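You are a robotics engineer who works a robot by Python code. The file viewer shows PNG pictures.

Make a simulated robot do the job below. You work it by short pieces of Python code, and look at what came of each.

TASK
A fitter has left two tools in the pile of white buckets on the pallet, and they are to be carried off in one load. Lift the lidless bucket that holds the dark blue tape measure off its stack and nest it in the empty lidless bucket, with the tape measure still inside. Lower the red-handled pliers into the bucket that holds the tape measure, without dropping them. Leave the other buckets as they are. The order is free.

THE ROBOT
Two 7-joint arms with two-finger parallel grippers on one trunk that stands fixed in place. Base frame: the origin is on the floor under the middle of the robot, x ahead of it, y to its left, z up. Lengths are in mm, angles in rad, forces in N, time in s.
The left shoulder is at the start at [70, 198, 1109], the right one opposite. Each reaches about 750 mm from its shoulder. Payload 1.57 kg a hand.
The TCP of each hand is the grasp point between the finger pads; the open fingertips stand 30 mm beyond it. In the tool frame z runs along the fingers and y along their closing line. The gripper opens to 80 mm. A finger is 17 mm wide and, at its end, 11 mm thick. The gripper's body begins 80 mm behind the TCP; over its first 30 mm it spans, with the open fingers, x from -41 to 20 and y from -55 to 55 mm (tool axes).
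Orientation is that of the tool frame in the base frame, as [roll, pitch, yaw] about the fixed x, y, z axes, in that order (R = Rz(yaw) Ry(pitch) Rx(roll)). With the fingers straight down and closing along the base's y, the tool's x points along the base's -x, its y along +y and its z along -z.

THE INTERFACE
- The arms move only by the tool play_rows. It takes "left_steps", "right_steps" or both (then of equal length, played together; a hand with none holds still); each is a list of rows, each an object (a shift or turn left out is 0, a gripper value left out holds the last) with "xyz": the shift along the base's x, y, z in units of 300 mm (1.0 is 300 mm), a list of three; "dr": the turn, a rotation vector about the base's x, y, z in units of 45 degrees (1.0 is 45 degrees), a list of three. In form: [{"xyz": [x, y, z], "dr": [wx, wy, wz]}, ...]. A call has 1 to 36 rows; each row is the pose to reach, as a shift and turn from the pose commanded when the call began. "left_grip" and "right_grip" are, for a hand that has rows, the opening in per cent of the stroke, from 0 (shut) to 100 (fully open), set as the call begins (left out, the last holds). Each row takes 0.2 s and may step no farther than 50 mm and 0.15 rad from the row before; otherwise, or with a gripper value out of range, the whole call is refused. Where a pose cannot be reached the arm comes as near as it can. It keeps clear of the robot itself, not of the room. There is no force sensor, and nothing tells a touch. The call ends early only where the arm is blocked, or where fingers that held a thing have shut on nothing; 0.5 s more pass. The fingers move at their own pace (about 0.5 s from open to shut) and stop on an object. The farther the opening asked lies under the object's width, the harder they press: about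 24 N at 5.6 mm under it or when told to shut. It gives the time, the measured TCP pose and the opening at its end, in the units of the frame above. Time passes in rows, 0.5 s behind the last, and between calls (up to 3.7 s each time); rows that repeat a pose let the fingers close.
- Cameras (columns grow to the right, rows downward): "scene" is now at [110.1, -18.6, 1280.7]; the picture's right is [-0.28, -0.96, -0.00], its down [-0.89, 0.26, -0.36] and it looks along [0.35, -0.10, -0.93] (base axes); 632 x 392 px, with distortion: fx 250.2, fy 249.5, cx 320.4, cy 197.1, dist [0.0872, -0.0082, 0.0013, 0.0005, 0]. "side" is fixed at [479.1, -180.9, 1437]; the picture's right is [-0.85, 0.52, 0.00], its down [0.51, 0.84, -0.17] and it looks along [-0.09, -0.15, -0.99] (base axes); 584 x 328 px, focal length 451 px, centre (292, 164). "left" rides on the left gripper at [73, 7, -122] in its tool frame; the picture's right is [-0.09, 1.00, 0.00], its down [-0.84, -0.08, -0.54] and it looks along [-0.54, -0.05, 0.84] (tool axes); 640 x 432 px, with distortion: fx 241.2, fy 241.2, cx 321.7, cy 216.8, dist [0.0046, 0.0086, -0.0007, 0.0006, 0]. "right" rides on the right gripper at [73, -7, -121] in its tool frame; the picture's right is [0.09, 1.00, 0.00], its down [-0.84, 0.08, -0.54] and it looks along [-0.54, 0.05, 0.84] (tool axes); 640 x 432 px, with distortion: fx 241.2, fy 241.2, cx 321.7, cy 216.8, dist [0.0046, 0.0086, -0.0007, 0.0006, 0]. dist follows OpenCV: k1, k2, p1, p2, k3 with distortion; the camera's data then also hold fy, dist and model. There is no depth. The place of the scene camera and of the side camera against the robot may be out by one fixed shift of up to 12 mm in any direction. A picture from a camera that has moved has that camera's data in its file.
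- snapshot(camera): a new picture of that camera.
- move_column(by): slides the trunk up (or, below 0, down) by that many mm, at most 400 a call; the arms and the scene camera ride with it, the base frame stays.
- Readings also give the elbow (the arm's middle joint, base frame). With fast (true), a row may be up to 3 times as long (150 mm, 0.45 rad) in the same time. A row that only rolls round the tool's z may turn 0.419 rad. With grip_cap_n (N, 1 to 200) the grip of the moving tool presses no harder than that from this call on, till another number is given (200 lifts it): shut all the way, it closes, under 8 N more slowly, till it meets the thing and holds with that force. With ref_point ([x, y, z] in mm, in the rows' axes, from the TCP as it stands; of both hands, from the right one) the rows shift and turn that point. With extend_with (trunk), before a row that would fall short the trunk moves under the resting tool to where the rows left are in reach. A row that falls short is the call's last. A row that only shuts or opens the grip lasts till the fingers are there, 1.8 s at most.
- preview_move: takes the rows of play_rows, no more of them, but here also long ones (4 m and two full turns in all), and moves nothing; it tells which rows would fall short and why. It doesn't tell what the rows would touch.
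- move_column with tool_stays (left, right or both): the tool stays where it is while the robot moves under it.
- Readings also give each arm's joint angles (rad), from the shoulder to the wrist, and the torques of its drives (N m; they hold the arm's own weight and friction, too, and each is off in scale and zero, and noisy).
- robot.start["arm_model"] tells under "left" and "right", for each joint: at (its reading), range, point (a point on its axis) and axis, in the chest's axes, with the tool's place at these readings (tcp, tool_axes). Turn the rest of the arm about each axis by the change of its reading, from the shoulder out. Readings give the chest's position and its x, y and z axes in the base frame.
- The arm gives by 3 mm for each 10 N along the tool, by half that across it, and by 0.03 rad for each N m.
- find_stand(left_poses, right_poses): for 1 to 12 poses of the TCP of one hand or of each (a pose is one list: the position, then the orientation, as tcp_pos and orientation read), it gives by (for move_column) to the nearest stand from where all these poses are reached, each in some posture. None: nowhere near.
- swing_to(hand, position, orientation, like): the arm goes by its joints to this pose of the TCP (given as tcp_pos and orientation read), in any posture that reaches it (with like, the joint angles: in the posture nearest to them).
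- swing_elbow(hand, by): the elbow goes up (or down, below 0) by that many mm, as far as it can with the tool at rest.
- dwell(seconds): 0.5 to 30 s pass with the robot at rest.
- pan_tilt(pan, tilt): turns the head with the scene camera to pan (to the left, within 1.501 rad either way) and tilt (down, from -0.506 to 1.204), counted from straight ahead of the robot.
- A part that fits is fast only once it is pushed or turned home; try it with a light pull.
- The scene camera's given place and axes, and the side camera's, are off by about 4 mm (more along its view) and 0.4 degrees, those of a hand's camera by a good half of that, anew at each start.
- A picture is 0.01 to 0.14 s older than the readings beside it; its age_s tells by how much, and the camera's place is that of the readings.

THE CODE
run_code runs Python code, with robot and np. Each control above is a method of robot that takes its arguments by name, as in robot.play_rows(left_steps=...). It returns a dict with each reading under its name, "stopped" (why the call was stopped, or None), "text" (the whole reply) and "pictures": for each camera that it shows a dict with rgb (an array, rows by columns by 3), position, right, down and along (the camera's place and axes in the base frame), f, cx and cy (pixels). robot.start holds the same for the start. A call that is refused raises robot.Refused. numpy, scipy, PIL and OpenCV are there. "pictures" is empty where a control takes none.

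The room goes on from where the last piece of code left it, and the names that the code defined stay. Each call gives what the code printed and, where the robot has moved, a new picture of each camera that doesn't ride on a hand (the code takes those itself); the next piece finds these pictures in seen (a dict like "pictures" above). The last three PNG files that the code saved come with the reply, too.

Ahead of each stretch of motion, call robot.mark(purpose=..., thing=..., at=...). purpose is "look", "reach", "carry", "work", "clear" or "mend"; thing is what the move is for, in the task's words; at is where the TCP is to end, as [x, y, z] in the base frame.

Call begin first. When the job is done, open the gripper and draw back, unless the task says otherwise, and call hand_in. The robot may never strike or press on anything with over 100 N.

Request:
begin()

```text
The code runs in /workdir/runs/start0.
time_s: 0.0
left_tcp_pos: [329.2, -22.9, 832.5]
left_orientation: [3.139, -0.001, -3.141]
left_grip_width: 79.7
left_joint angles: [0.766, 0.284, -1.21, 2.15, 0.922, -2.011, 1.569]
left_joint torques: [10.09, -3.58, 6.37, 3.26, -0.66, 0.09, -0.02]
left_elbow: [246.2, 246.0, 935.4]
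right_tcp_pos: [264.2, -286.5, 745.3]
right_orientation: [-3.141, -0.001, -3.141]
right_grip_width: 80.1
right_joint angles: [-0.799, 1.047, 0.126, 2.512, 0.763, -1.477, 0.726]
right_joint torques: [2.29, 4.08, 3.48, 3.77, -0.76, -0.01, 0.01]
right_elbow: [-0.7, -415.3, 1001.6]
trunk travel left (down, up): [-682.0, 258.0]
chest position: [2.5, -1.2, 1108.7]
chest axes: [[1.0, 0.0, -0.0015], [0.0, 1.0, 0.001], [0.0015, -0.001, 1.0]]
head pan, tilt: [-0.288, 1.201]
at 0 s; pictures: scene, side
```

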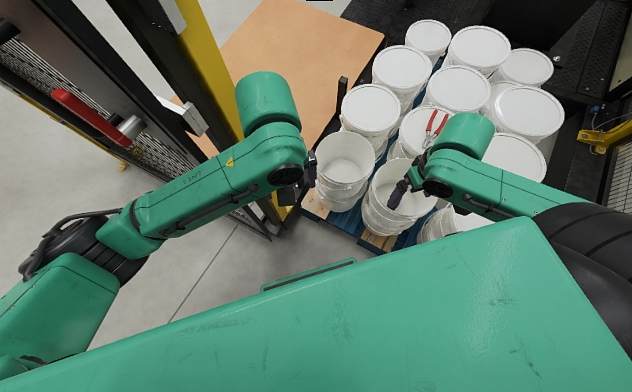

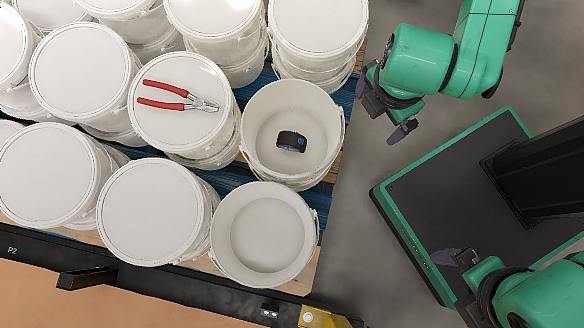

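```python
import numpy as np, cv2
from PIL import Image
print(robot.start.keys())
P={}
for c in ['scene','side','left','right']:
    r=robot.snapshot(camera=c)
    P[c]=r['pictures'][c]
    print(c,{k:v for k,v in P[c].items() if k!='rgb'})
def save(img,name,s=2,box=None):
    if box: img=img[box[1]:box[3],box[0]:box[2]]
    Image.fromarray(img).resize((int(img.shape[1]*s),int(img.shape[0]*s)),Image.BICUBIC).save(name)
save(P['side']['rgb'],'side.png',3)
save(P['scene']['rgb'],'scene.png',4,(280,0,632,270))
save(np.vstack([P['left']['rgb'],P['right']['rgb']]),'hands.png',1.5)
print(robot.start['arm_model'])
print(robot.start['text'])
```

```text
dict_keys(['stopped', 'text', 'time_s', 'left_tcp_pos', 'left_orientation', 'left_grip_width', 'left_joint angles', 'left_joint torques', 'left_elbow', 'right_tcp_pos', 'right_orientation', 'right_grip_width', 'right_joint angles', 'right_joint torques', 'right_elbow', 'trunk travel left (down, up)', 'chest position', 'chest axes', 'head pan, tilt', 'pictures', 'arm_model'])
scene {'position': array([ 110.1,  -18.6, 1280.7]), 'right': array([-2.838e-01, -9.589e-01, -6.000e-04]), 'down': array([-0.8942,  0.2649, -0.3608]), 'along': array([ 0.3461, -0.1019, -0.9326]), 'f': 250.2, 'cx': 320.4, 'cy': 197.1, 'fy': 249.5, 'dist': array([ 0.0872, -0.0082,  0.0013,  0.0005,  0.    ]), 'model': 'radial', 'age_s': 0.033}
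side {'position': array([ 479.1, -180.9, 1437. ]), 'right': array([-0.8528,  0.5222,  0.    ]), 'down': array([ 0.5146,  0.8403, -0.1707]), 'along': array([-0.0892, -0.1456, -0.9853]), 'f': 450.6, 'cx': 292.0, 'cy': 164.0, 'age_s': 0.09}
left {'position': array([257.9, -16. , 955.2]), 'right': array([0.092 , 0.9957, 0.0025]), 'down': array([ 0.8371, -0.0786,  0.5414]), 'along': array([ 0.5393, -0.0477, -0.8408]), 'f': 241.2, 'cx': 321.7, 'cy': 216.8, 'fy': 241.2, 'dist': array([ 0.0046,  0.0086, -0.0007,  0.0006,  0.    ]), 'model': 'radial', 'age_s': 0.03}
right {'position': array([ 192.1, -293.6,  869.6]), 'right': array([-9.280e-02,  9.957e-01, -9.000e-04]), 'down': array([0.8381, 0.0786, 0.5398]), 'along': array([ 0.5376,  0.0493, -0.8417]), 'f': 241.2, 'cx': 321.7, 'cy': 216.8, 'fy': 241.2, 'dist': array([ 0.0046,  0.0086, -0.0007,  0.0006,  0.    ]), 'model': 'radial', 'age_s': 0.048}
{'left': {'at': [0.76655, 0.28501, -1.20934, 2.1499, 0.92066, -2.01079, 1.56992], 'range': [[-1.15192, 2.96706], [-0.40143, 2.56563], [-2.56563, 2.56563], [0.03491, 2.51327], [-2.86234, 2.86234], [-2.00713, 2.00713], [-3.00197, 3.00197]], 'point': [[68.4, 134.7, 0.3], [68.4, 199.5, 0.2], [118.4, 220.5, -51.6], [247.1, 244.6, -170.8], [269.3, 154.9, -147.1], [326.9, -20.4, -64.4], [327.0, -20.4, -119.4]], 'axis': [[0.0, -1.0, 0.001], [0.7194, 0.0007, 0.6946], [-0.6666, -0.2804, 0.6906], [-0.6038, -0.3401, -0.7209], [-0.0009, 0.9047, -0.426], [-1.0, -0.0016, -0.0012], [-0.0012, 0.0001, 1.0]], 'slides': [False, False, False, False, False, False, False], 'tcp': [327.2, -20.4, -274.4], 'tool_axes': [[-1.0, -0.0007, -0.0012], [-0.0007, 1.0, -0.0002], [0.0012, -0.0001, -1.0]]}, 'right': {'at': [-0.79988, 1.04702, 0.12601, 2.51083, 0.76358, -1.47707, 0.72623], 'range': [[-1.15192, 2.96706], [-0.40143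, 2.56563], [-2.56563, 2.56563], [0.03491, 2.51327], [-2.86234, 2.86234], [-2.00713, 2.00713], [-3.00197, 3.00197]], 'point': [[68.4, -132.4, 0.5], [68.4, -197.2, 0.6], [41.5, -262.1, -25.5], [0.3, -415.4, -104.0], [79.5, -370.6, -132.4], [261.9, -285.1, -150.4], [262.0, -285.1, -205.4]], 'axis': [[0.0, -1.0, 0.001], [-0.6978, 0.0007, 0.7163], [-0.3583, -0.8663, -0.3482], [0.5276, -0.4955, 0.69], [0.7436, 0.6622, -0.093], [0.6652, -0.7467, 0.0021], [0.0018, -0.0012, -1.0]], 'slides': [False, False, False, False, False, False, False], 'tcp': [262.3, -285.3, -360.4], 'tool_axes': [[-1.0, -0.0015, -0.0018], [-0.0015, 1.0, -0.0012], [0.0018, -0.0012, -1.0]]}}
time_s: 0.0
left_tcp_pos: [329.2, -22.9, 832.5]
left_orientation: [3.139, -0.001, -3.141]
left_grip_width: 79.7
left_joint angles: [0.766, 0.284, -1.21, 2.15, 0.922, -2.011, 1.569]
left_joint torques: [10.09, -3.58, 6.37, 3.26, -0.66, 0.09, -0.02]
left_elbow: [246.2, 246.0, 935.4]
right_tcp_pos: [264.2, -286.5, 745.3]
right_orientation: [-3.141, -0.001, -3.141]
right_grip_width: 80.1
right_joint angles: [-0.799, 1.047, 0.126, 2.512, 0.763, -1.477, 0.726]
right_joint torques: [2.29, 4.08, 3.48, 3.77, -0.76, -0.01, 0.01]
right_elbow: [-0.7, -415.3, 1001.6]
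trunk travel left (down, up): [-682.0, 258.0]
chest position: [2.5, -1.2, 1108.7]
chest axes: [[1.0, 0.0, -0.0015], [0.0, 1.0, 0.001], [0.0015, -0.001, 1.0]]
head pan, tilt: [-0.288, 1.201]
at 0 s; pictures: side.png, scene.png, hands.png
```

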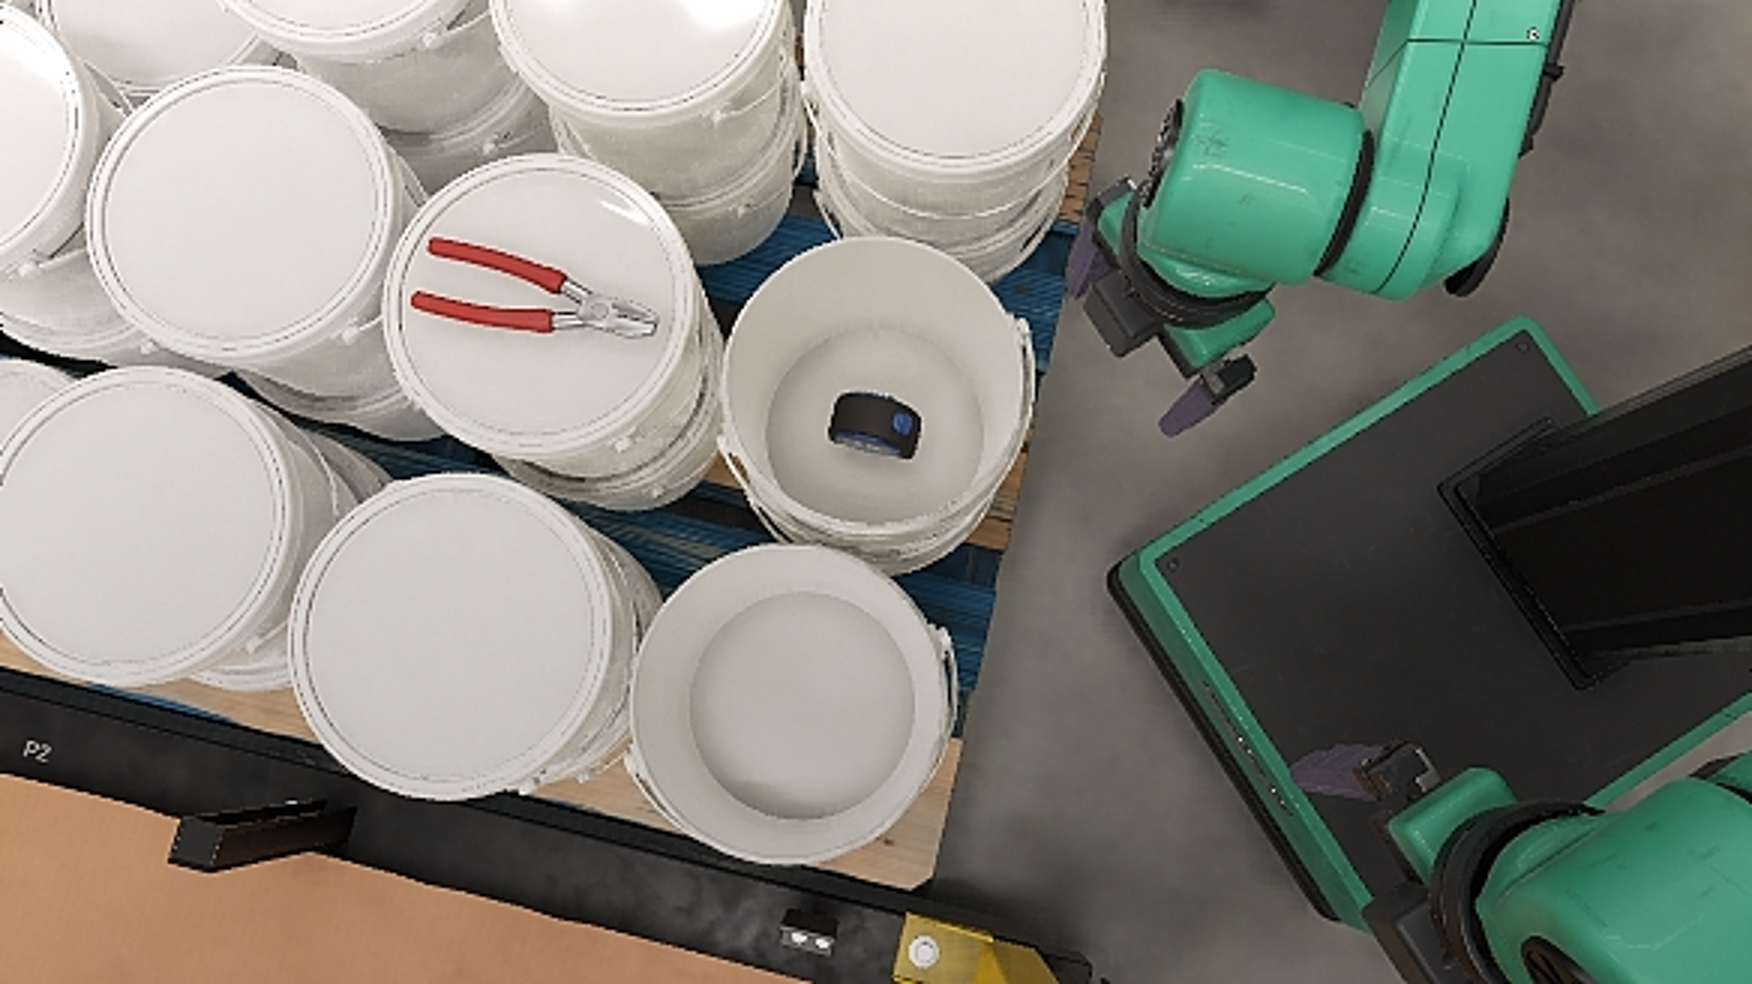

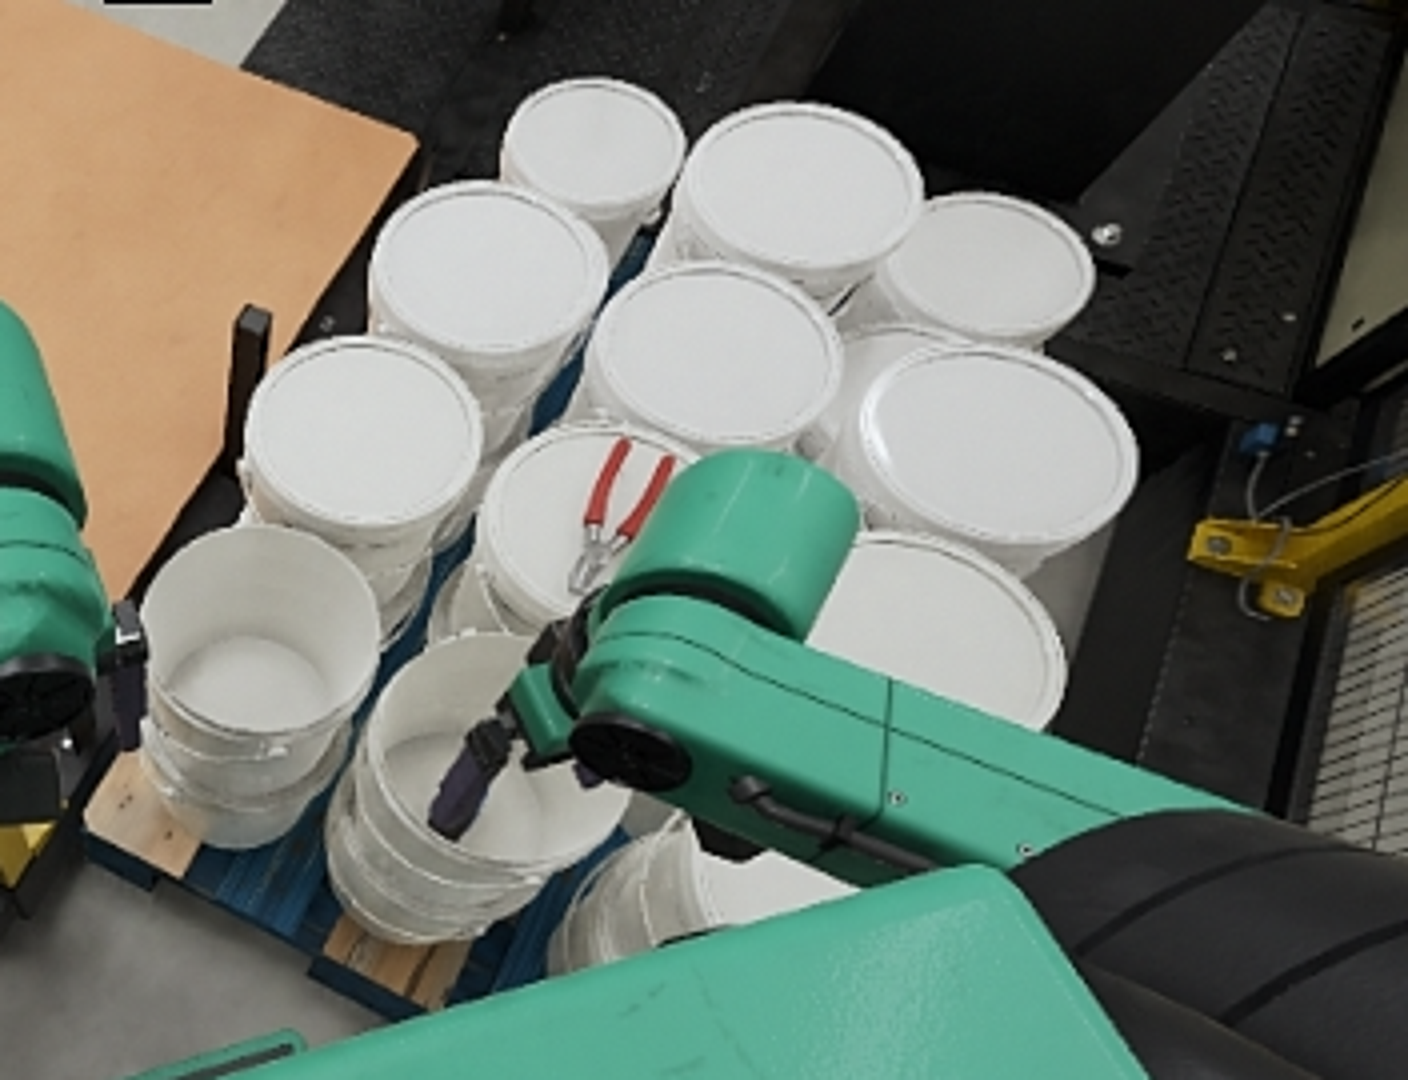

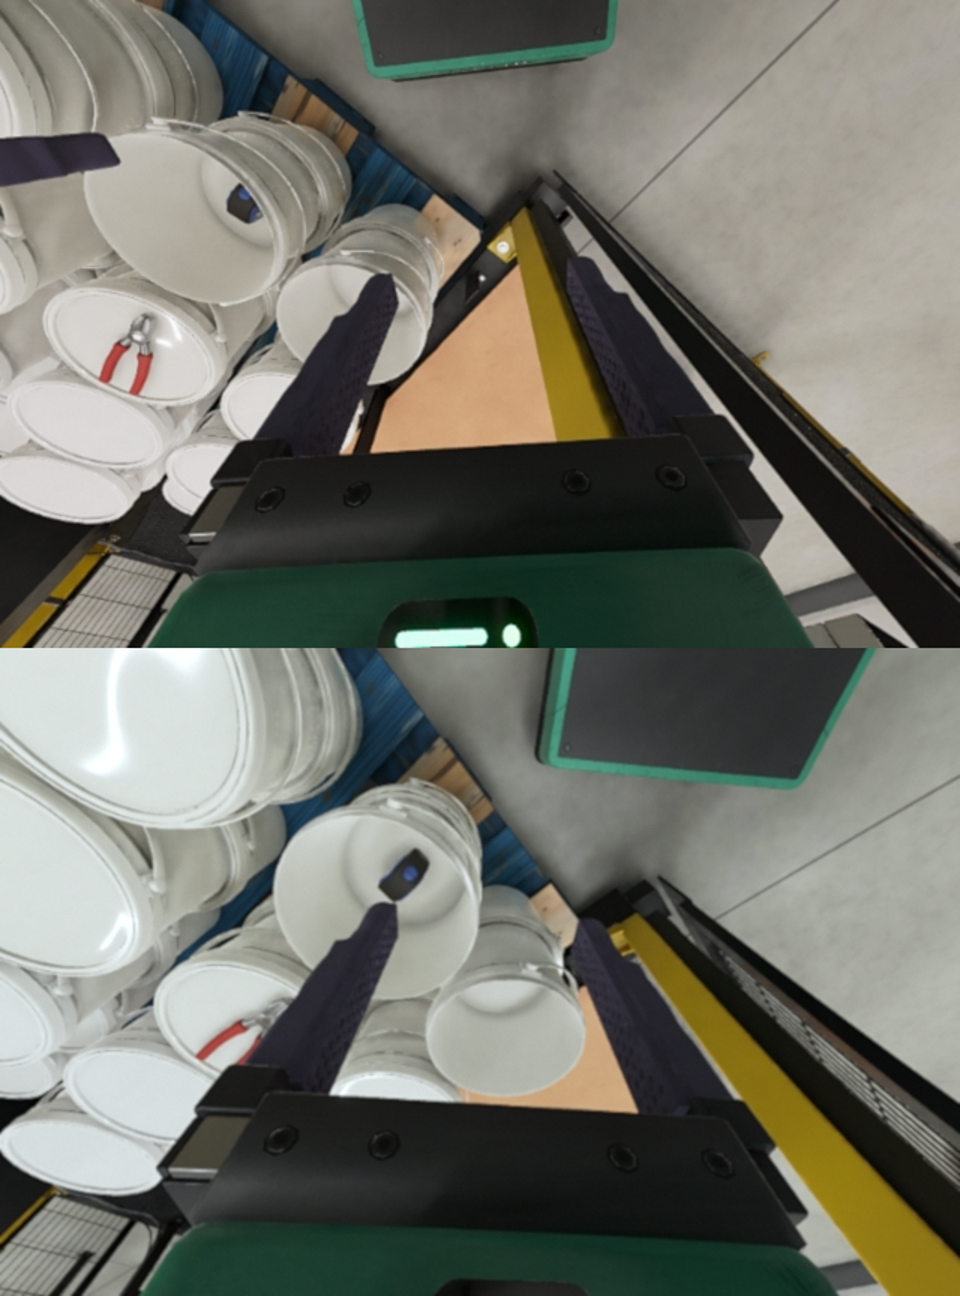

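```python
def K(c): return np.array([[c['f'],0,c['cx']],[0,c.get('fy',c['f']),c['cy']],[0,0,1.]])
def Rm(c): return np.array([c['right'],c['down'],c['along']])
def proj(c,X):
    X=np.atleast_2d(X).astype(float)
    Y=(X-c['position'])@Rm(c).T
    d=c.get('dist',np.zeros(5))
    return cv2.projectPoints(Y,np.zeros(3),np.zeros(3),K(c),np.array(d,float))[0][:,0]
def ray(c,uv):
    uv=np.atleast_2d(uv).astype(float)
    d=c.get('dist',np.zeros(5))
    n=cv2.undistortPoints(uv[:,None],K(c),np.array(d,float))[:,0]
    r=np.c_[n,np.ones(len(n))]@Rm(c)
    return r/np.linalg.norm(r,axis=1)[:,None]
def onz(c,uv,z):
    r=ray(c,uv); t=(z-c['position'][2])/r[:,2]
    return c['position']+r*t[:,None]
def tri(obs):
    A=np.zeros((3,3));b=np.zeros(3)
    for c,uv in obs:
        r=ray(c,uv)[0];M=np.eye(3)-np.outer(r,r);A+=M;b+=M@c['position']
    X=np.linalg.solve(A,b)
    return X,[np.round(proj(c,X)[0]-uv,1) for c,uv in obs]
def crop(c,box,s,name,pts=None,grid=10,enh=False):
    img=c['rgb'][box[1]:box[3],box[0]:box[2]]
    if enh:
        img=np.clip((img.astype(float)-enh[0])*255/(enh[1]-enh[0]),0,255).astype(np.uint8)
    im=cv2.resize(img,None,fx=s,fy=s,interpolation=cv2.INTER_CUBIC).copy()
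    f=lambda u,v:(int(round((u-box[0]+.5)*s-.5)),int(round((v-box[1]+.5)*s-.5)))
    if grid:
        for u in range((box[0]//grid+1)*grid,box[2],grid):
            x=f(u,0)[0];cv2.line(im,(x,0),(x,8),(255,0,255),1);cv2.putText(im,str(u),(x-12,20),0,0.4,(255,0,255),1)
        for v in range((box[1]//grid+1)*grid,box[3],grid):
            y=f(0,v)[1];cv2.line(im,(0,y),(8,y),(255,0,255),1);cv2.putText(im,str(v),(10,y+4),0,0.4,(255,0,255),1)
    if pts is not None:
        for p,col in pts:
            for u,v in p: cv2.circle(im,f(u,v),1,col,-1)
    if name: Image.fromarray(im).save(name)
    return im
crop(P['side'],(195,65,365,300),6,'a.png',enh=(100,255))
crop(P['right'],(170,70,410,310),5,'b.png',enh=(100,255))
crop(P['left'],(20,60,310,280),5,'c.png',enh=(100,255))
```

```text
at 0 s; pictures: a.png, b.png, c.png
```

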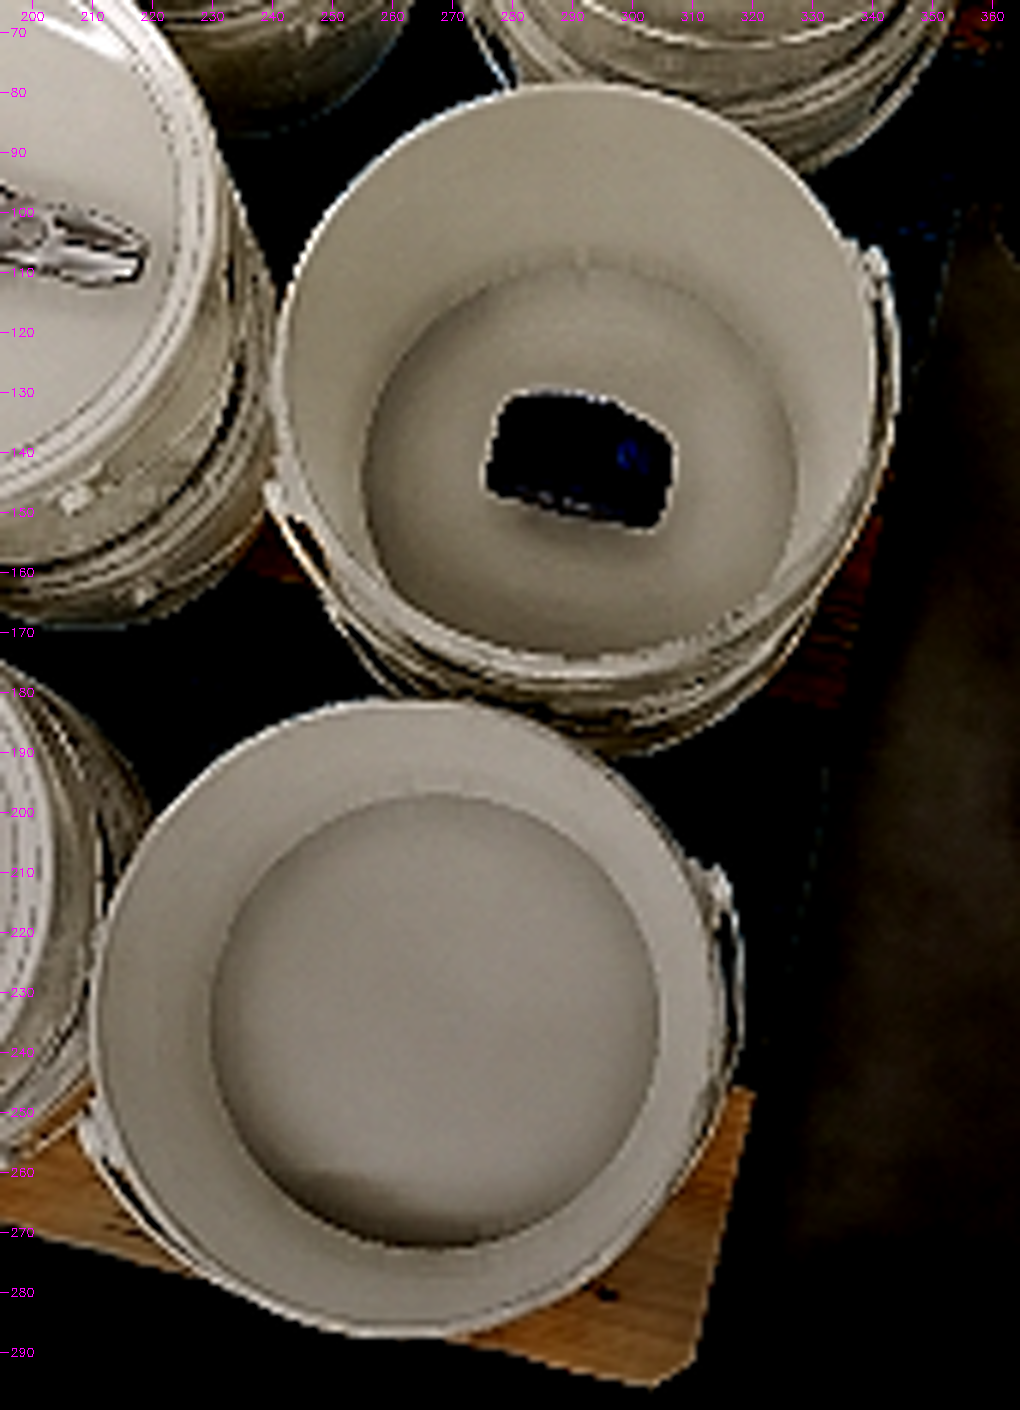

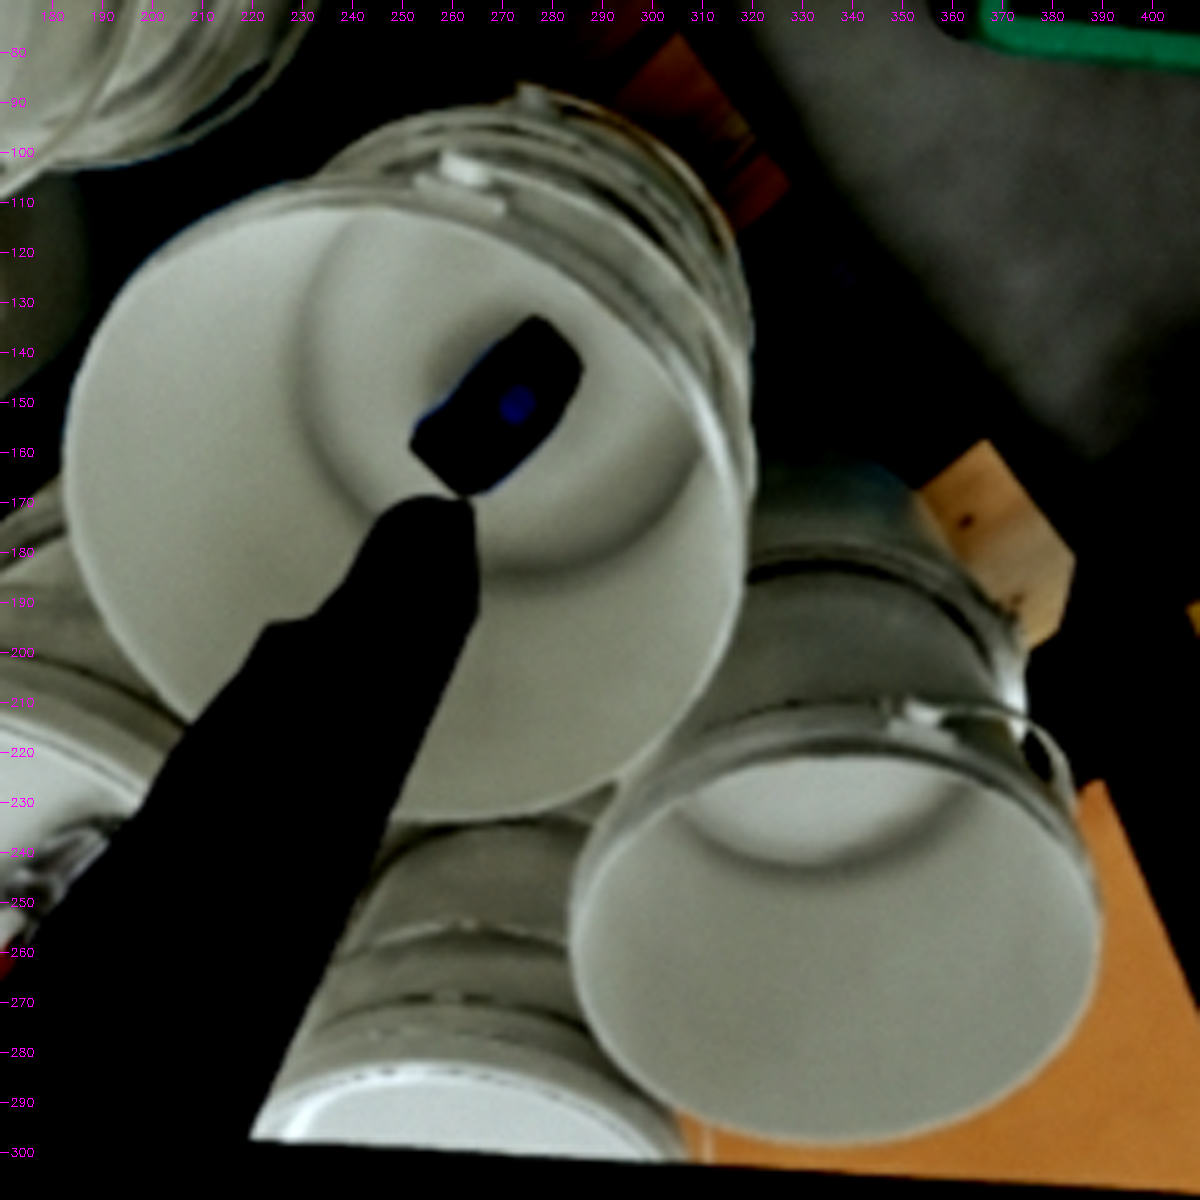

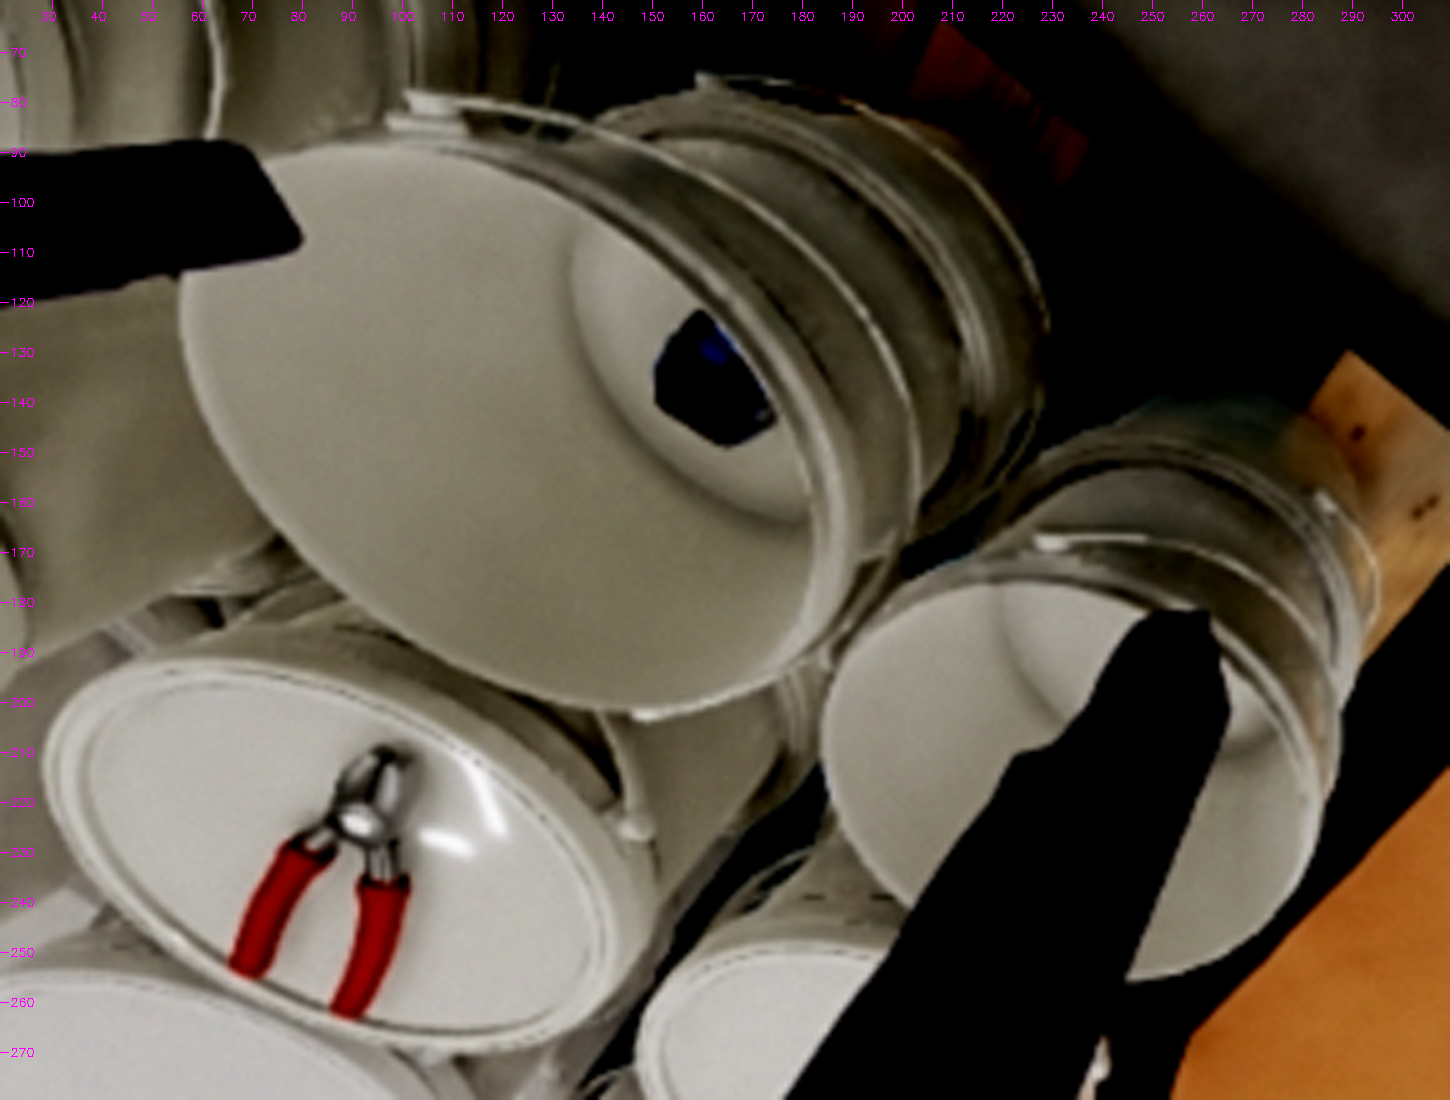

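```python
from scipy.optimize import least_squares
def unc(pts,box,s): 
    p=np.array(pts,float); return (p+.5)/s-.5+np.array(box[:2])
bS=(195,65);bR=(170,70);bL=(20,60);bC=(280,0)
A_rim={'side':unc([(580,86),(450,112),(340,190),(290,290),(278,400),(310,520),(380,610),(470,655),(570,668),(700,640),(800,565),(858,460),(868,350),(835,235),(760,148),(670,100)],bS,6),
'right':unc([(350,207),(230,218),(130,285),(78,380),(66,470),(85,580),(140,675),(430,820),(540,808),(640,760),(715,670),(742,560),(720,450),(650,340),(550,262),(450,220)],bR,5),
'left':unc([(400,142),(290,150),(182,310),(205,420),(270,525),(380,625),(510,688),(640,712),(750,685),(815,610),(820,510),(780,410),(700,300),(600,215),(500,162)],bL,5)}
B_rim={'side':unc([(420,703),(280,725),(160,820),(100,950),(96,1050),(130,1180),(220,1280),(320,1325),(420,1332),(540,1300),(650,1215),(715,1080),(718,990),(690,880),(610,770),(510,718)],bS,6),
'right':unc([(820,754),(700,778),(610,840),(574,930),(595,1030),(670,1105),(830,1142),(960,1118),(1060,1040),(1100,930),(1060,845),(960,775)],bR,5),
'left':unc([(1020,578),(920,598),(850,660),(825,745),(850,835),(900,895),(1140,977),(1230,955),(1300,880),(1312,800),(1270,705),(1130,600)],bL,5),
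'scene':unc([(262,526),(190,545),(146,600),(150,665),(200,717),(270,732),(340,705),(378,640),(360,572),(315,537)],bC,4)}
def fitc(obs,x0,cams=None,verbose=True):
    cams=cams or P
    def res(x):
        o=[]
        for k,uv in obs.items():
            X=onz(cams[k],uv,x[2]); 
            o.append(np.hypot(X[:,0]-x[0],X[:,1]-x[1])-x[3])
        return np.concatenate(o)
    r=least_squares(res,x0,loss='soft_l1',f_scale=2)
    if verbose: print(np.round(r.x,1),'rms',np.round(np.sqrt(np.mean(r.fun**2)),2))
    return r.x
for nm,o in (('A',A_rim),('B',B_rim)):
    print(nm); x=fitc(o,[400,-300,500,100])
    print(' hands only'); fitc({k:o[k] for k in ('left','right')},x)
    for k in o:
        X=onz(P[k],o[k],x[2])
        r=least_squares(lambda c:np.hypot(X[:,0]-c[0],X[:,1]-c[1])-c[2],[x[0],x[1],x[3]]);print('  ',k,r.x.round(1),np.std(r.fun).round(2))
A_fl={'side':unc([(363,470),(390,365),(470,290),(580,265),(700,300),(775,390),(797,480),(780,560),(380,570)],bS,6),
'right':unc([(335,235),(300,350),(320,455),(360,515),(520,577),(620,550),(690,480)],bR,5),
'left':unc([(578,235),(580,330),(630,420),(710,495),(790,525)],bL,5)}
B_fl={'side':unc([(430,792),(310,830),(230,925),(210,1030),(245,1145),(330,1225),(440,1249),(560,1210),(640,1115),(659,1020),(620,895),(540,818)],bS,6),
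'right':unc([(685,815),(740,858),(815,873),(900,853),(962,800)],bR,5),
'left':unc([(1000,600),(1012,655),(1055,715),(1240,752),(1270,738)],bL,5)}
for nm,o in (('Af',A_fl),('Bf',B_fl)):
    print(nm); x=fitc(o,[400,-300,350,80])
    print(' hands only'); fitc({k:o[k] for k in ('left','right')},x)
crop(P['side'],(120,45,245,170),9,'a.png')
crop(P['scene'],(395,95,470,170),12,'b.png')
crop(P['left'],(20,180,160,280),9,'c.png')
```

```text
A
[ 360.6 -387.7  520.6  104. ] rms 2.78
 hands only
[ 365.7 -392.7  511.4  105.8] rms 1.92
   side [ 358.4 -386.4  104.7] 0.96
   right [ 359.2 -389.4  103.3] 0.97
   left [ 365.5 -385.4  103. ] 0.97
B
[ 522.5 -229.1  518.   104.3] rms 3.75
 hands only
[ 532.1 -233.5  510.   105.4] rms 1.42
   side [ 521.1 -227.5  105.6] 0.75
   right [ 523.5 -234.5  103.6] 1.12
   left [ 528.4 -230.3  103.1] 0.7
   scene [ 517.6 -226.8  102.8] 1.0
Af
[ 357.1 -387.3  346.9   90. ] rms 3.88
 hands only
[ 369.5 -396.5  325.4   91.6] rms 1.7
Bf
[ 520.5 -228.7  350.8   89.5] rms 2.06
 hands only
[ 526.8 -233.4  347.3   86.5] rms 1.09
at 0 s; pictures: a.png, b.png, c.png
```

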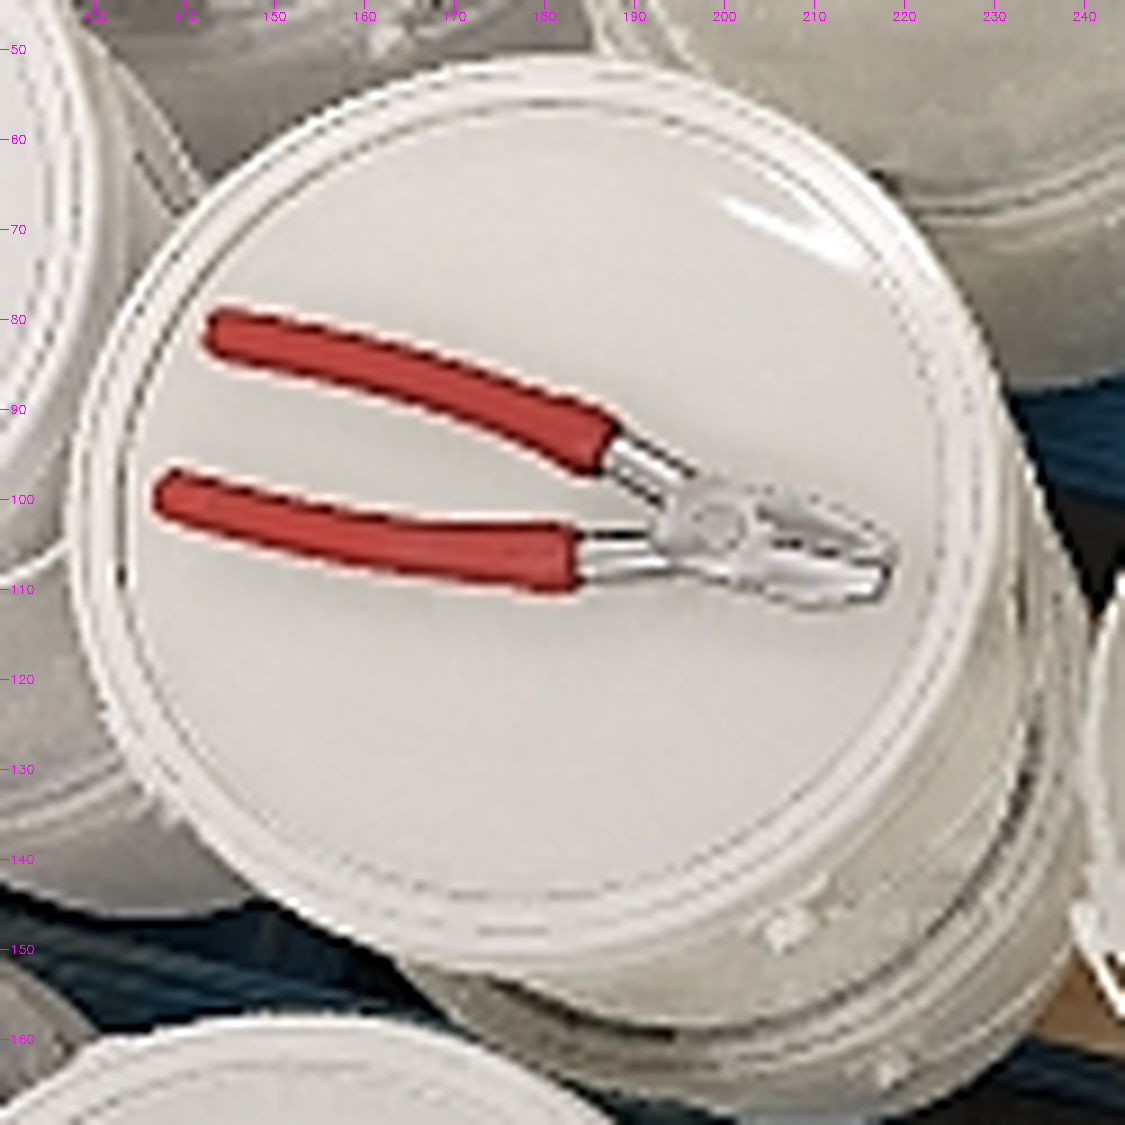

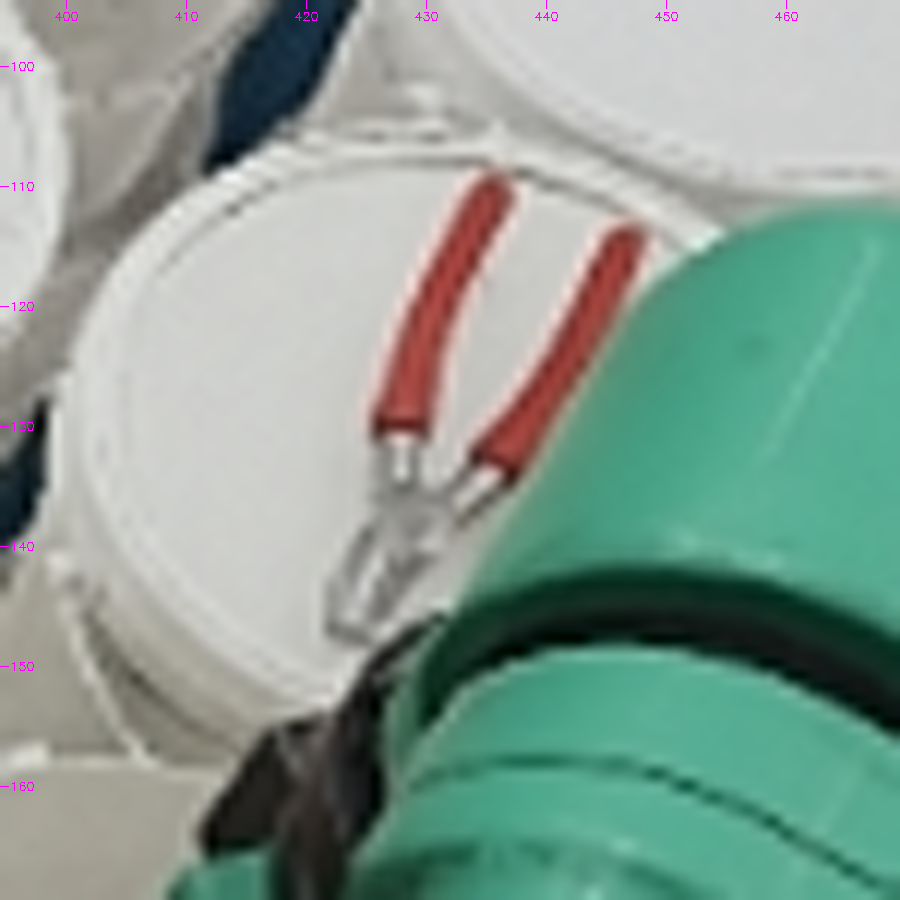

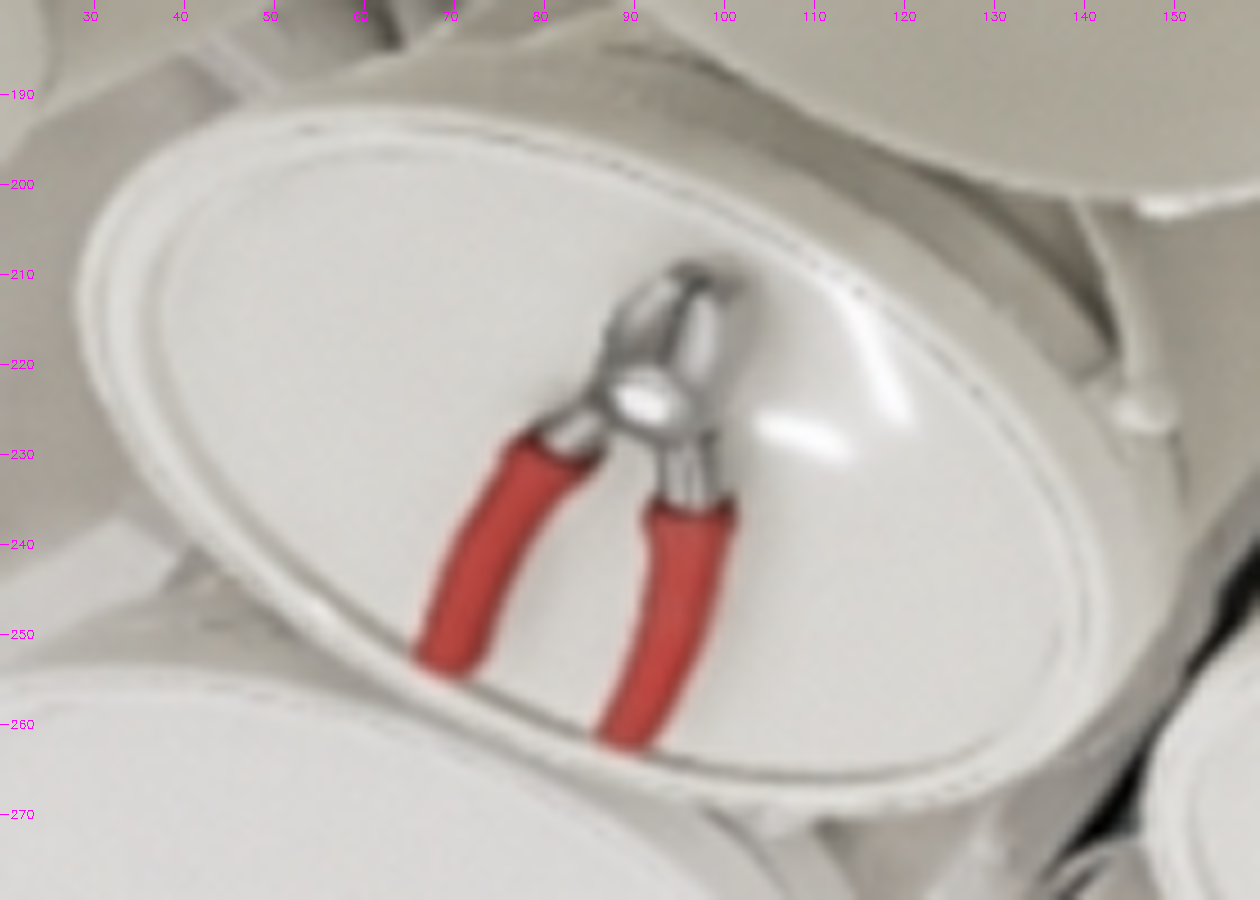

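```python
from scipy.spatial.transform import Rotation as Rot
def u1(p,b,s): return unc([p],b,s)[0]
b1=(120,45);b2=(395,95);b3=(20,180)
pts={
'h1end':{'side':u1((210,332),b1,9),'scene':u1((628,232),b2,12),'left':u1((440,670),b3,9)},
'h2end':{'side':u1((158,493),b1,9),'scene':u1((497,177),b2,12),'left':u1((620,748),b3,9)},
'h1st':{'side':u1((607,445),b1,9),'scene':u1((493,466),b2,12),'left':u1((560,450),b3,9)},
'h2st':{'side':u1((575,558),b1,9),'scene':u1((402,430),b2,12),'left':u1((690,512),b3,9)},
'piv':{'side':u1((716,527),b1,9),'scene':u1((410,527),b2,12),'left':u1((645,402),b3,9)},
'tip':{'side':u1((890,573),b1,9),'scene':u1((345,635),b2,12),'left':u1((697,270),b3,9)},
'btn':{'side':u1((630,455),bS,6),'right':u1((517,405),bR,5),'left':u1((715,348),bL,5)},
'knot':{'side':u1((606,1294),bS,6),'right':u1((966,521),bR,5),'left':u1((1358,432),bL,5)},
'pc1':{'side':u1((756,1092),bS,6),'right':u1((987,438),bR,5),'left':u1((1348,350),bL,5),'scene':u1((184,878),bC,4)},
'pc2':{'side':u1((695,1360),bS,6),'right':u1((1077,558),bR,5),'scene':u1((84,825),bC,4)},
'earA':{'side':u1((875,260),bS,6),'right':u1((462,168),bR,5),'left':u1((428,100),bL,5)},
'earB':{'side':u1((716,878),bS,6),'right':u1((922,712),bR,5),'left':u1((1052,542),bL,5),'scene':u1((275,748),bC,4)},
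}
for k,o in pts.items():
    X,e=tri([(P[c],uv) for c,uv in o.items()]);print(k,X.round(1),e)
names=['scene','side','left','right']
def adj(c,dp,dr):
    c=dict(c);R=Rot.from_rotvec(dr).as_matrix()
    c['position']=c['position']+dp
    for a in ('right','down','along'): c[a]=R@c[a]
    return c
def camsof(x):
    o={}
    for i,n in enumerate(names):
        dp=x[3+6*i:6+6*i]+(x[:3] if i<2 else 0)
        o[n]=adj(P[n],dp,x[6+6*i:9+6*i]*1e-3)
    return o
circ=[A_rim,B_rim]
pk=list(pts)
def res(x):
    C=camsof(x);o=[x[:3]/6]
    for i in range(4):
        o.append(x[3+6*i:6+6*i]/(3 if i<2 else 1.7));o.append(x[6+6*i:9+6*i]/(5 if i<2 else 3.5))
    y=x[27:]
    for j,ob in enumerate(circ):
        c=y[4*j:4*j+4]
        for k,uv in ob.items():
            X=onz(C[k],uv,c[2]);o.append((np.hypot(X[:,0]-c[0],X[:,1]-c[1])-c[3])/1.5)
    y=y[4*len(circ):]
    for j,k in enumerate(pk):
        for c,uv in pts[k].items(): o.append((proj(C[c],y[3*j:3*j+3])[0]-uv)/0.7)
    return np.concatenate(o)
x0=np.r_[np.zeros(27),360,-388,518,104,522,-229,518,104,np.concatenate([tri([(P[c],uv) for c,uv in pts[k].items()])[0] for k in pk])]
r=least_squares(res,x0,loss='soft_l1');x=r.x
print('shared',x[:3].round(1));print(x[3:27].reshape(4,6).round(1));print(x[27:35].reshape(2,4).round(1))
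Q=dict(zip(pk,x[35:].reshape(-1,3)))
for k in Q: print(k,Q[k].round(1))
C=camsof(x);xba=x.copy()
print(np.sqrt(np.mean(r.fun**2)))
fitc(A_fl,[400,-300,350,80],C);fitc(B_fl,[500,-230,350,80],C)
```

```text
h1end [ 574.4 -629.9  526.5] [array([-0. ,  0.9]), array([-0. , -1.2]), array([-1.1, -2. ])]
h2end [ 603.3 -600.6  528.3] [array([-0.1,  0.9]), array([-0.1, -1.1]), array([-1.2, -1.8])]
h1st [ 509.1 -555.4  529.3] [array([-0.3,  1.3]), array([-0.1, -1.2]), array([-1.9, -2.5])]
h2st [ 528.4 -535.2  530.3] [array([-0.2,  1.1]), array([-0.3, -1.4]), array([-1.8, -2.6])]
piv [ 496.6 -524.   531.3] [array([-0.1,  1.2]), array([ 0.1, -1.5]), array([-1.3, -2.7])]
tip [ 467.5 -493.9  528.8] [array([0. , 1.2]), array([ 0.5, -0.9]), array([-0.5, -1.7])]
btn [ 345.5 -371.7  409.8] [array([-1.5,  0.6]), array([1.2, 1. ]), array([-2. , -2.5])]
knot [ 509.3 -117.3   96.3] [array([ -1. , -13.7]), array([1.6, 2.9]), array([8.2, 1.8])]
pc1 [ 420.4 -132.8  160.4] [array([-1.6, -0.7]), array([1. , 0.2]), array([-0.2, -3.2]), array([-0.5, -1.3])]
pc2 [512.8 -42.1 121.6] [array([-2.9, -0.3]), array([2.3, 1.4]), array([1.1, 1.8])]
earA [ 247.9 -368.9  503.3] [array([-2.3,  1.4]), array([2.1, 0.2]), array([-4.7, -4.1])]
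earB [ 411.7 -210.9  501. ] [array([-1.7,  1.3]), array([2.5, 0.1]), array([-0.5, -3.1]), array([ 1.3, -1. ])]
shared [ 4.8 -1.9 -1.8]
[[ 0.1 -1.3  3.4 -0.9 -2.3 -0.5]
 [ 0.9  0.7 -5.9 -4.4 -2.  -3.9]
 [-2.2  0.4  0.8 -0.   0.6 -2.2]
 [ 1.3 -0.2 -0.6  0.3 -1.   2. ]]
[[ 364.4 -391.2  513.7  104.9]
 [ 528.4 -232.9  513.9  104.6]]
h1end [ 578.7 -635.6  524.5]
h2end [ 607.9 -606.6  525.7]
h1st [ 513.9 -561.3  525.9]
h2st [ 533.5 -541.   527. ]
piv [ 501.5 -530.   528.2]
tip [ 471.9 -500.8  524.8]
btn [ 348.8 -375.8  400.8]
knot [ 523.3 -110.4   36.5]
pc1 [ 425.9 -134.9  152.4]
pc2 [516.4 -44.  107.7]
earA [ 250.5 -373.2  493.9]
earB [ 416.3 -214.2  496.7]
1.7191710382694239
[ 364.  -392.1  335.8   90.7] rms 1.67
[ 527.7 -233.8  343.    89.3] rms 1.48
at 0 s; pictures: none, as the robot has not moved
```

```python
for k in ('knot','pc1','pc2'): pts.pop(k)
pk=list(pts)
x0=np.r_[np.zeros(27),360,-388,518,104,522,-229,518,104,np.concatenate([tri([(P[c],uv) for c,uv in pts[k].items()])[0] for k in pk])]
r=least_squares(res,x0,loss='soft_l1');x=r.x
print('shared',x[:3].round(1));print(x[3:27].reshape(4,6).round(1));print(x[27:35].reshape(2,4).round(1),np.sqrt(np.mean(r.fun**2)))
cov=np.linalg.inv(r.jac.T@r.jac);print('sd',np.sqrt(np.diag(cov))[27:38].round(1))
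Q=dict(zip(pk,x[35:].reshape(-1,3)))
for k in Q: print(k,Q[k].round(1))
C=camsof(x)
def circle(c,n=120): 
    t=np.linspace(0,2*np.pi,n,endpoint=False);return np.c_[c[0]+c[3]*np.cos(t),c[1]+c[3]*np.sin(t),np.full(n,c[2])]
# lids in the side picture, known radius ~108
def lidfit(cam,uv,R=108):
    X=onz(cam,uv,550).mean(0)
    r=least_squares(lambda c:np.hypot(*(onz(cam,uv,c[2])[:,:2]-c[:2]).T)-R,X);return r.x.round(0),np.std(r.fun).round(1)
S3=lambda p:unc(p,(0,0),3)
print('pliers lid',lidfit(C['side'],S3([(550,153),(430,195),(385,310),(420,410),(540,460),(660,400),(695,290),(650,195)])))
print('next to B',lidfit(C['side'],S3([(460,473),(340,525),(289,640),(340,755),(450,799),(570,745),(613,635),(570,520)])))
print('right of A',lidfit(C['side'],S3([(805,40),(830,115),(900,165),(970,172),(1060,130),(1104,30)])))
H=lambda p,o=0:unc([(a,b-o) for a,b in p],(0,0),1.5)
print('right of A (right cam)',lidfit(C['right'],H([(0,722),(70,780),(150,810),(215,800),(250,750),(240,680),(222,650)],648)))
print('right of pliers (right cam)',lidfit(C['right'],H([(0,775),(60,805),(120,865),(143,925),(120,965),(60,972),(0,950)],648)))
print('post foot side',onz(C['side'],S3([(922,950),(1085,965)]),5).round(0))
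print('post foot left',onz(C['left'],H([(502,247),(545,180),(760,357)]),5).round(0))
print('post foot scene',onz(C['scene'],[(275,238),(122,165),(283,215)],5).round(0))
crop(C['scene'],(0,0,330,300),4,'a.png',grid=20)
crop(C['left'],(300,80,640,432),3,'b.png',grid=20)
crop(C['right'],(340,130,640,432),4,'c.png',grid=20)
```

```text
shared [ 3.6 -4.1 -2. ]
[[-0.2 -0.5  2.9  0.2 -4.5 -0.2]
 [ 1.  -0.3 -4.8 -0.8 -2.6 -3.4]
 [-2.   0.3  0.5 -1.1  1.1 -2.2]
 [ 1.3 -0.  -0.4 -0.4 -0.8  2.2]]
[[ 364.1 -391.1  514.7  104.7]
 [ 527.9 -232.9  514.7  104.4]] 0.6455294040452126
sd [2.6 2.7 4.3 1.  3.4 2.  4.1 0.9 4.4 5.4 5.4]
h1end [ 578.1 -634.7  525.7]
h2end [ 607.3 -605.9  526.8]
h1st [ 513.4 -560.7  526.9]
h2st [ 533.  -540.5  527.9]
piv [ 501.  -529.5  529.2]
tip [ 471.5 -500.4  525.8]
btn [ 348.5 -375.6  402.2]
earA [ 250.4 -373.1  494.9]
earB [ 415.8 -214.3  497.6]
pliers lid (array([ 532., -550.,  543.]), np.float64(1.7))
next to B (array([ 694., -388.,  527.]), np.float64(1.0))
right of A (array([ 180., -578.,  526.]), np.float64(1.0))
right of A (right cam) (array([ 179., -608.,  482.]), np.float64(3.0))
right of pliers (right cam) (array([ 361., -745.,  507.]), np.float64(1.9))
post foot side [[565.  26.   5.]
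 [433. 125.   5.]]
post foot left [[ 615.    4.    5.]
 [ 452.  122.    5.]
 [1074.  824.    5.]]
post foot scene [[ 444.  124.    5.]
 [1089.  831.    5.]
 [ 552.   57.    5.]]
at 0 s; pictures: a.png, b.png, c.png
```

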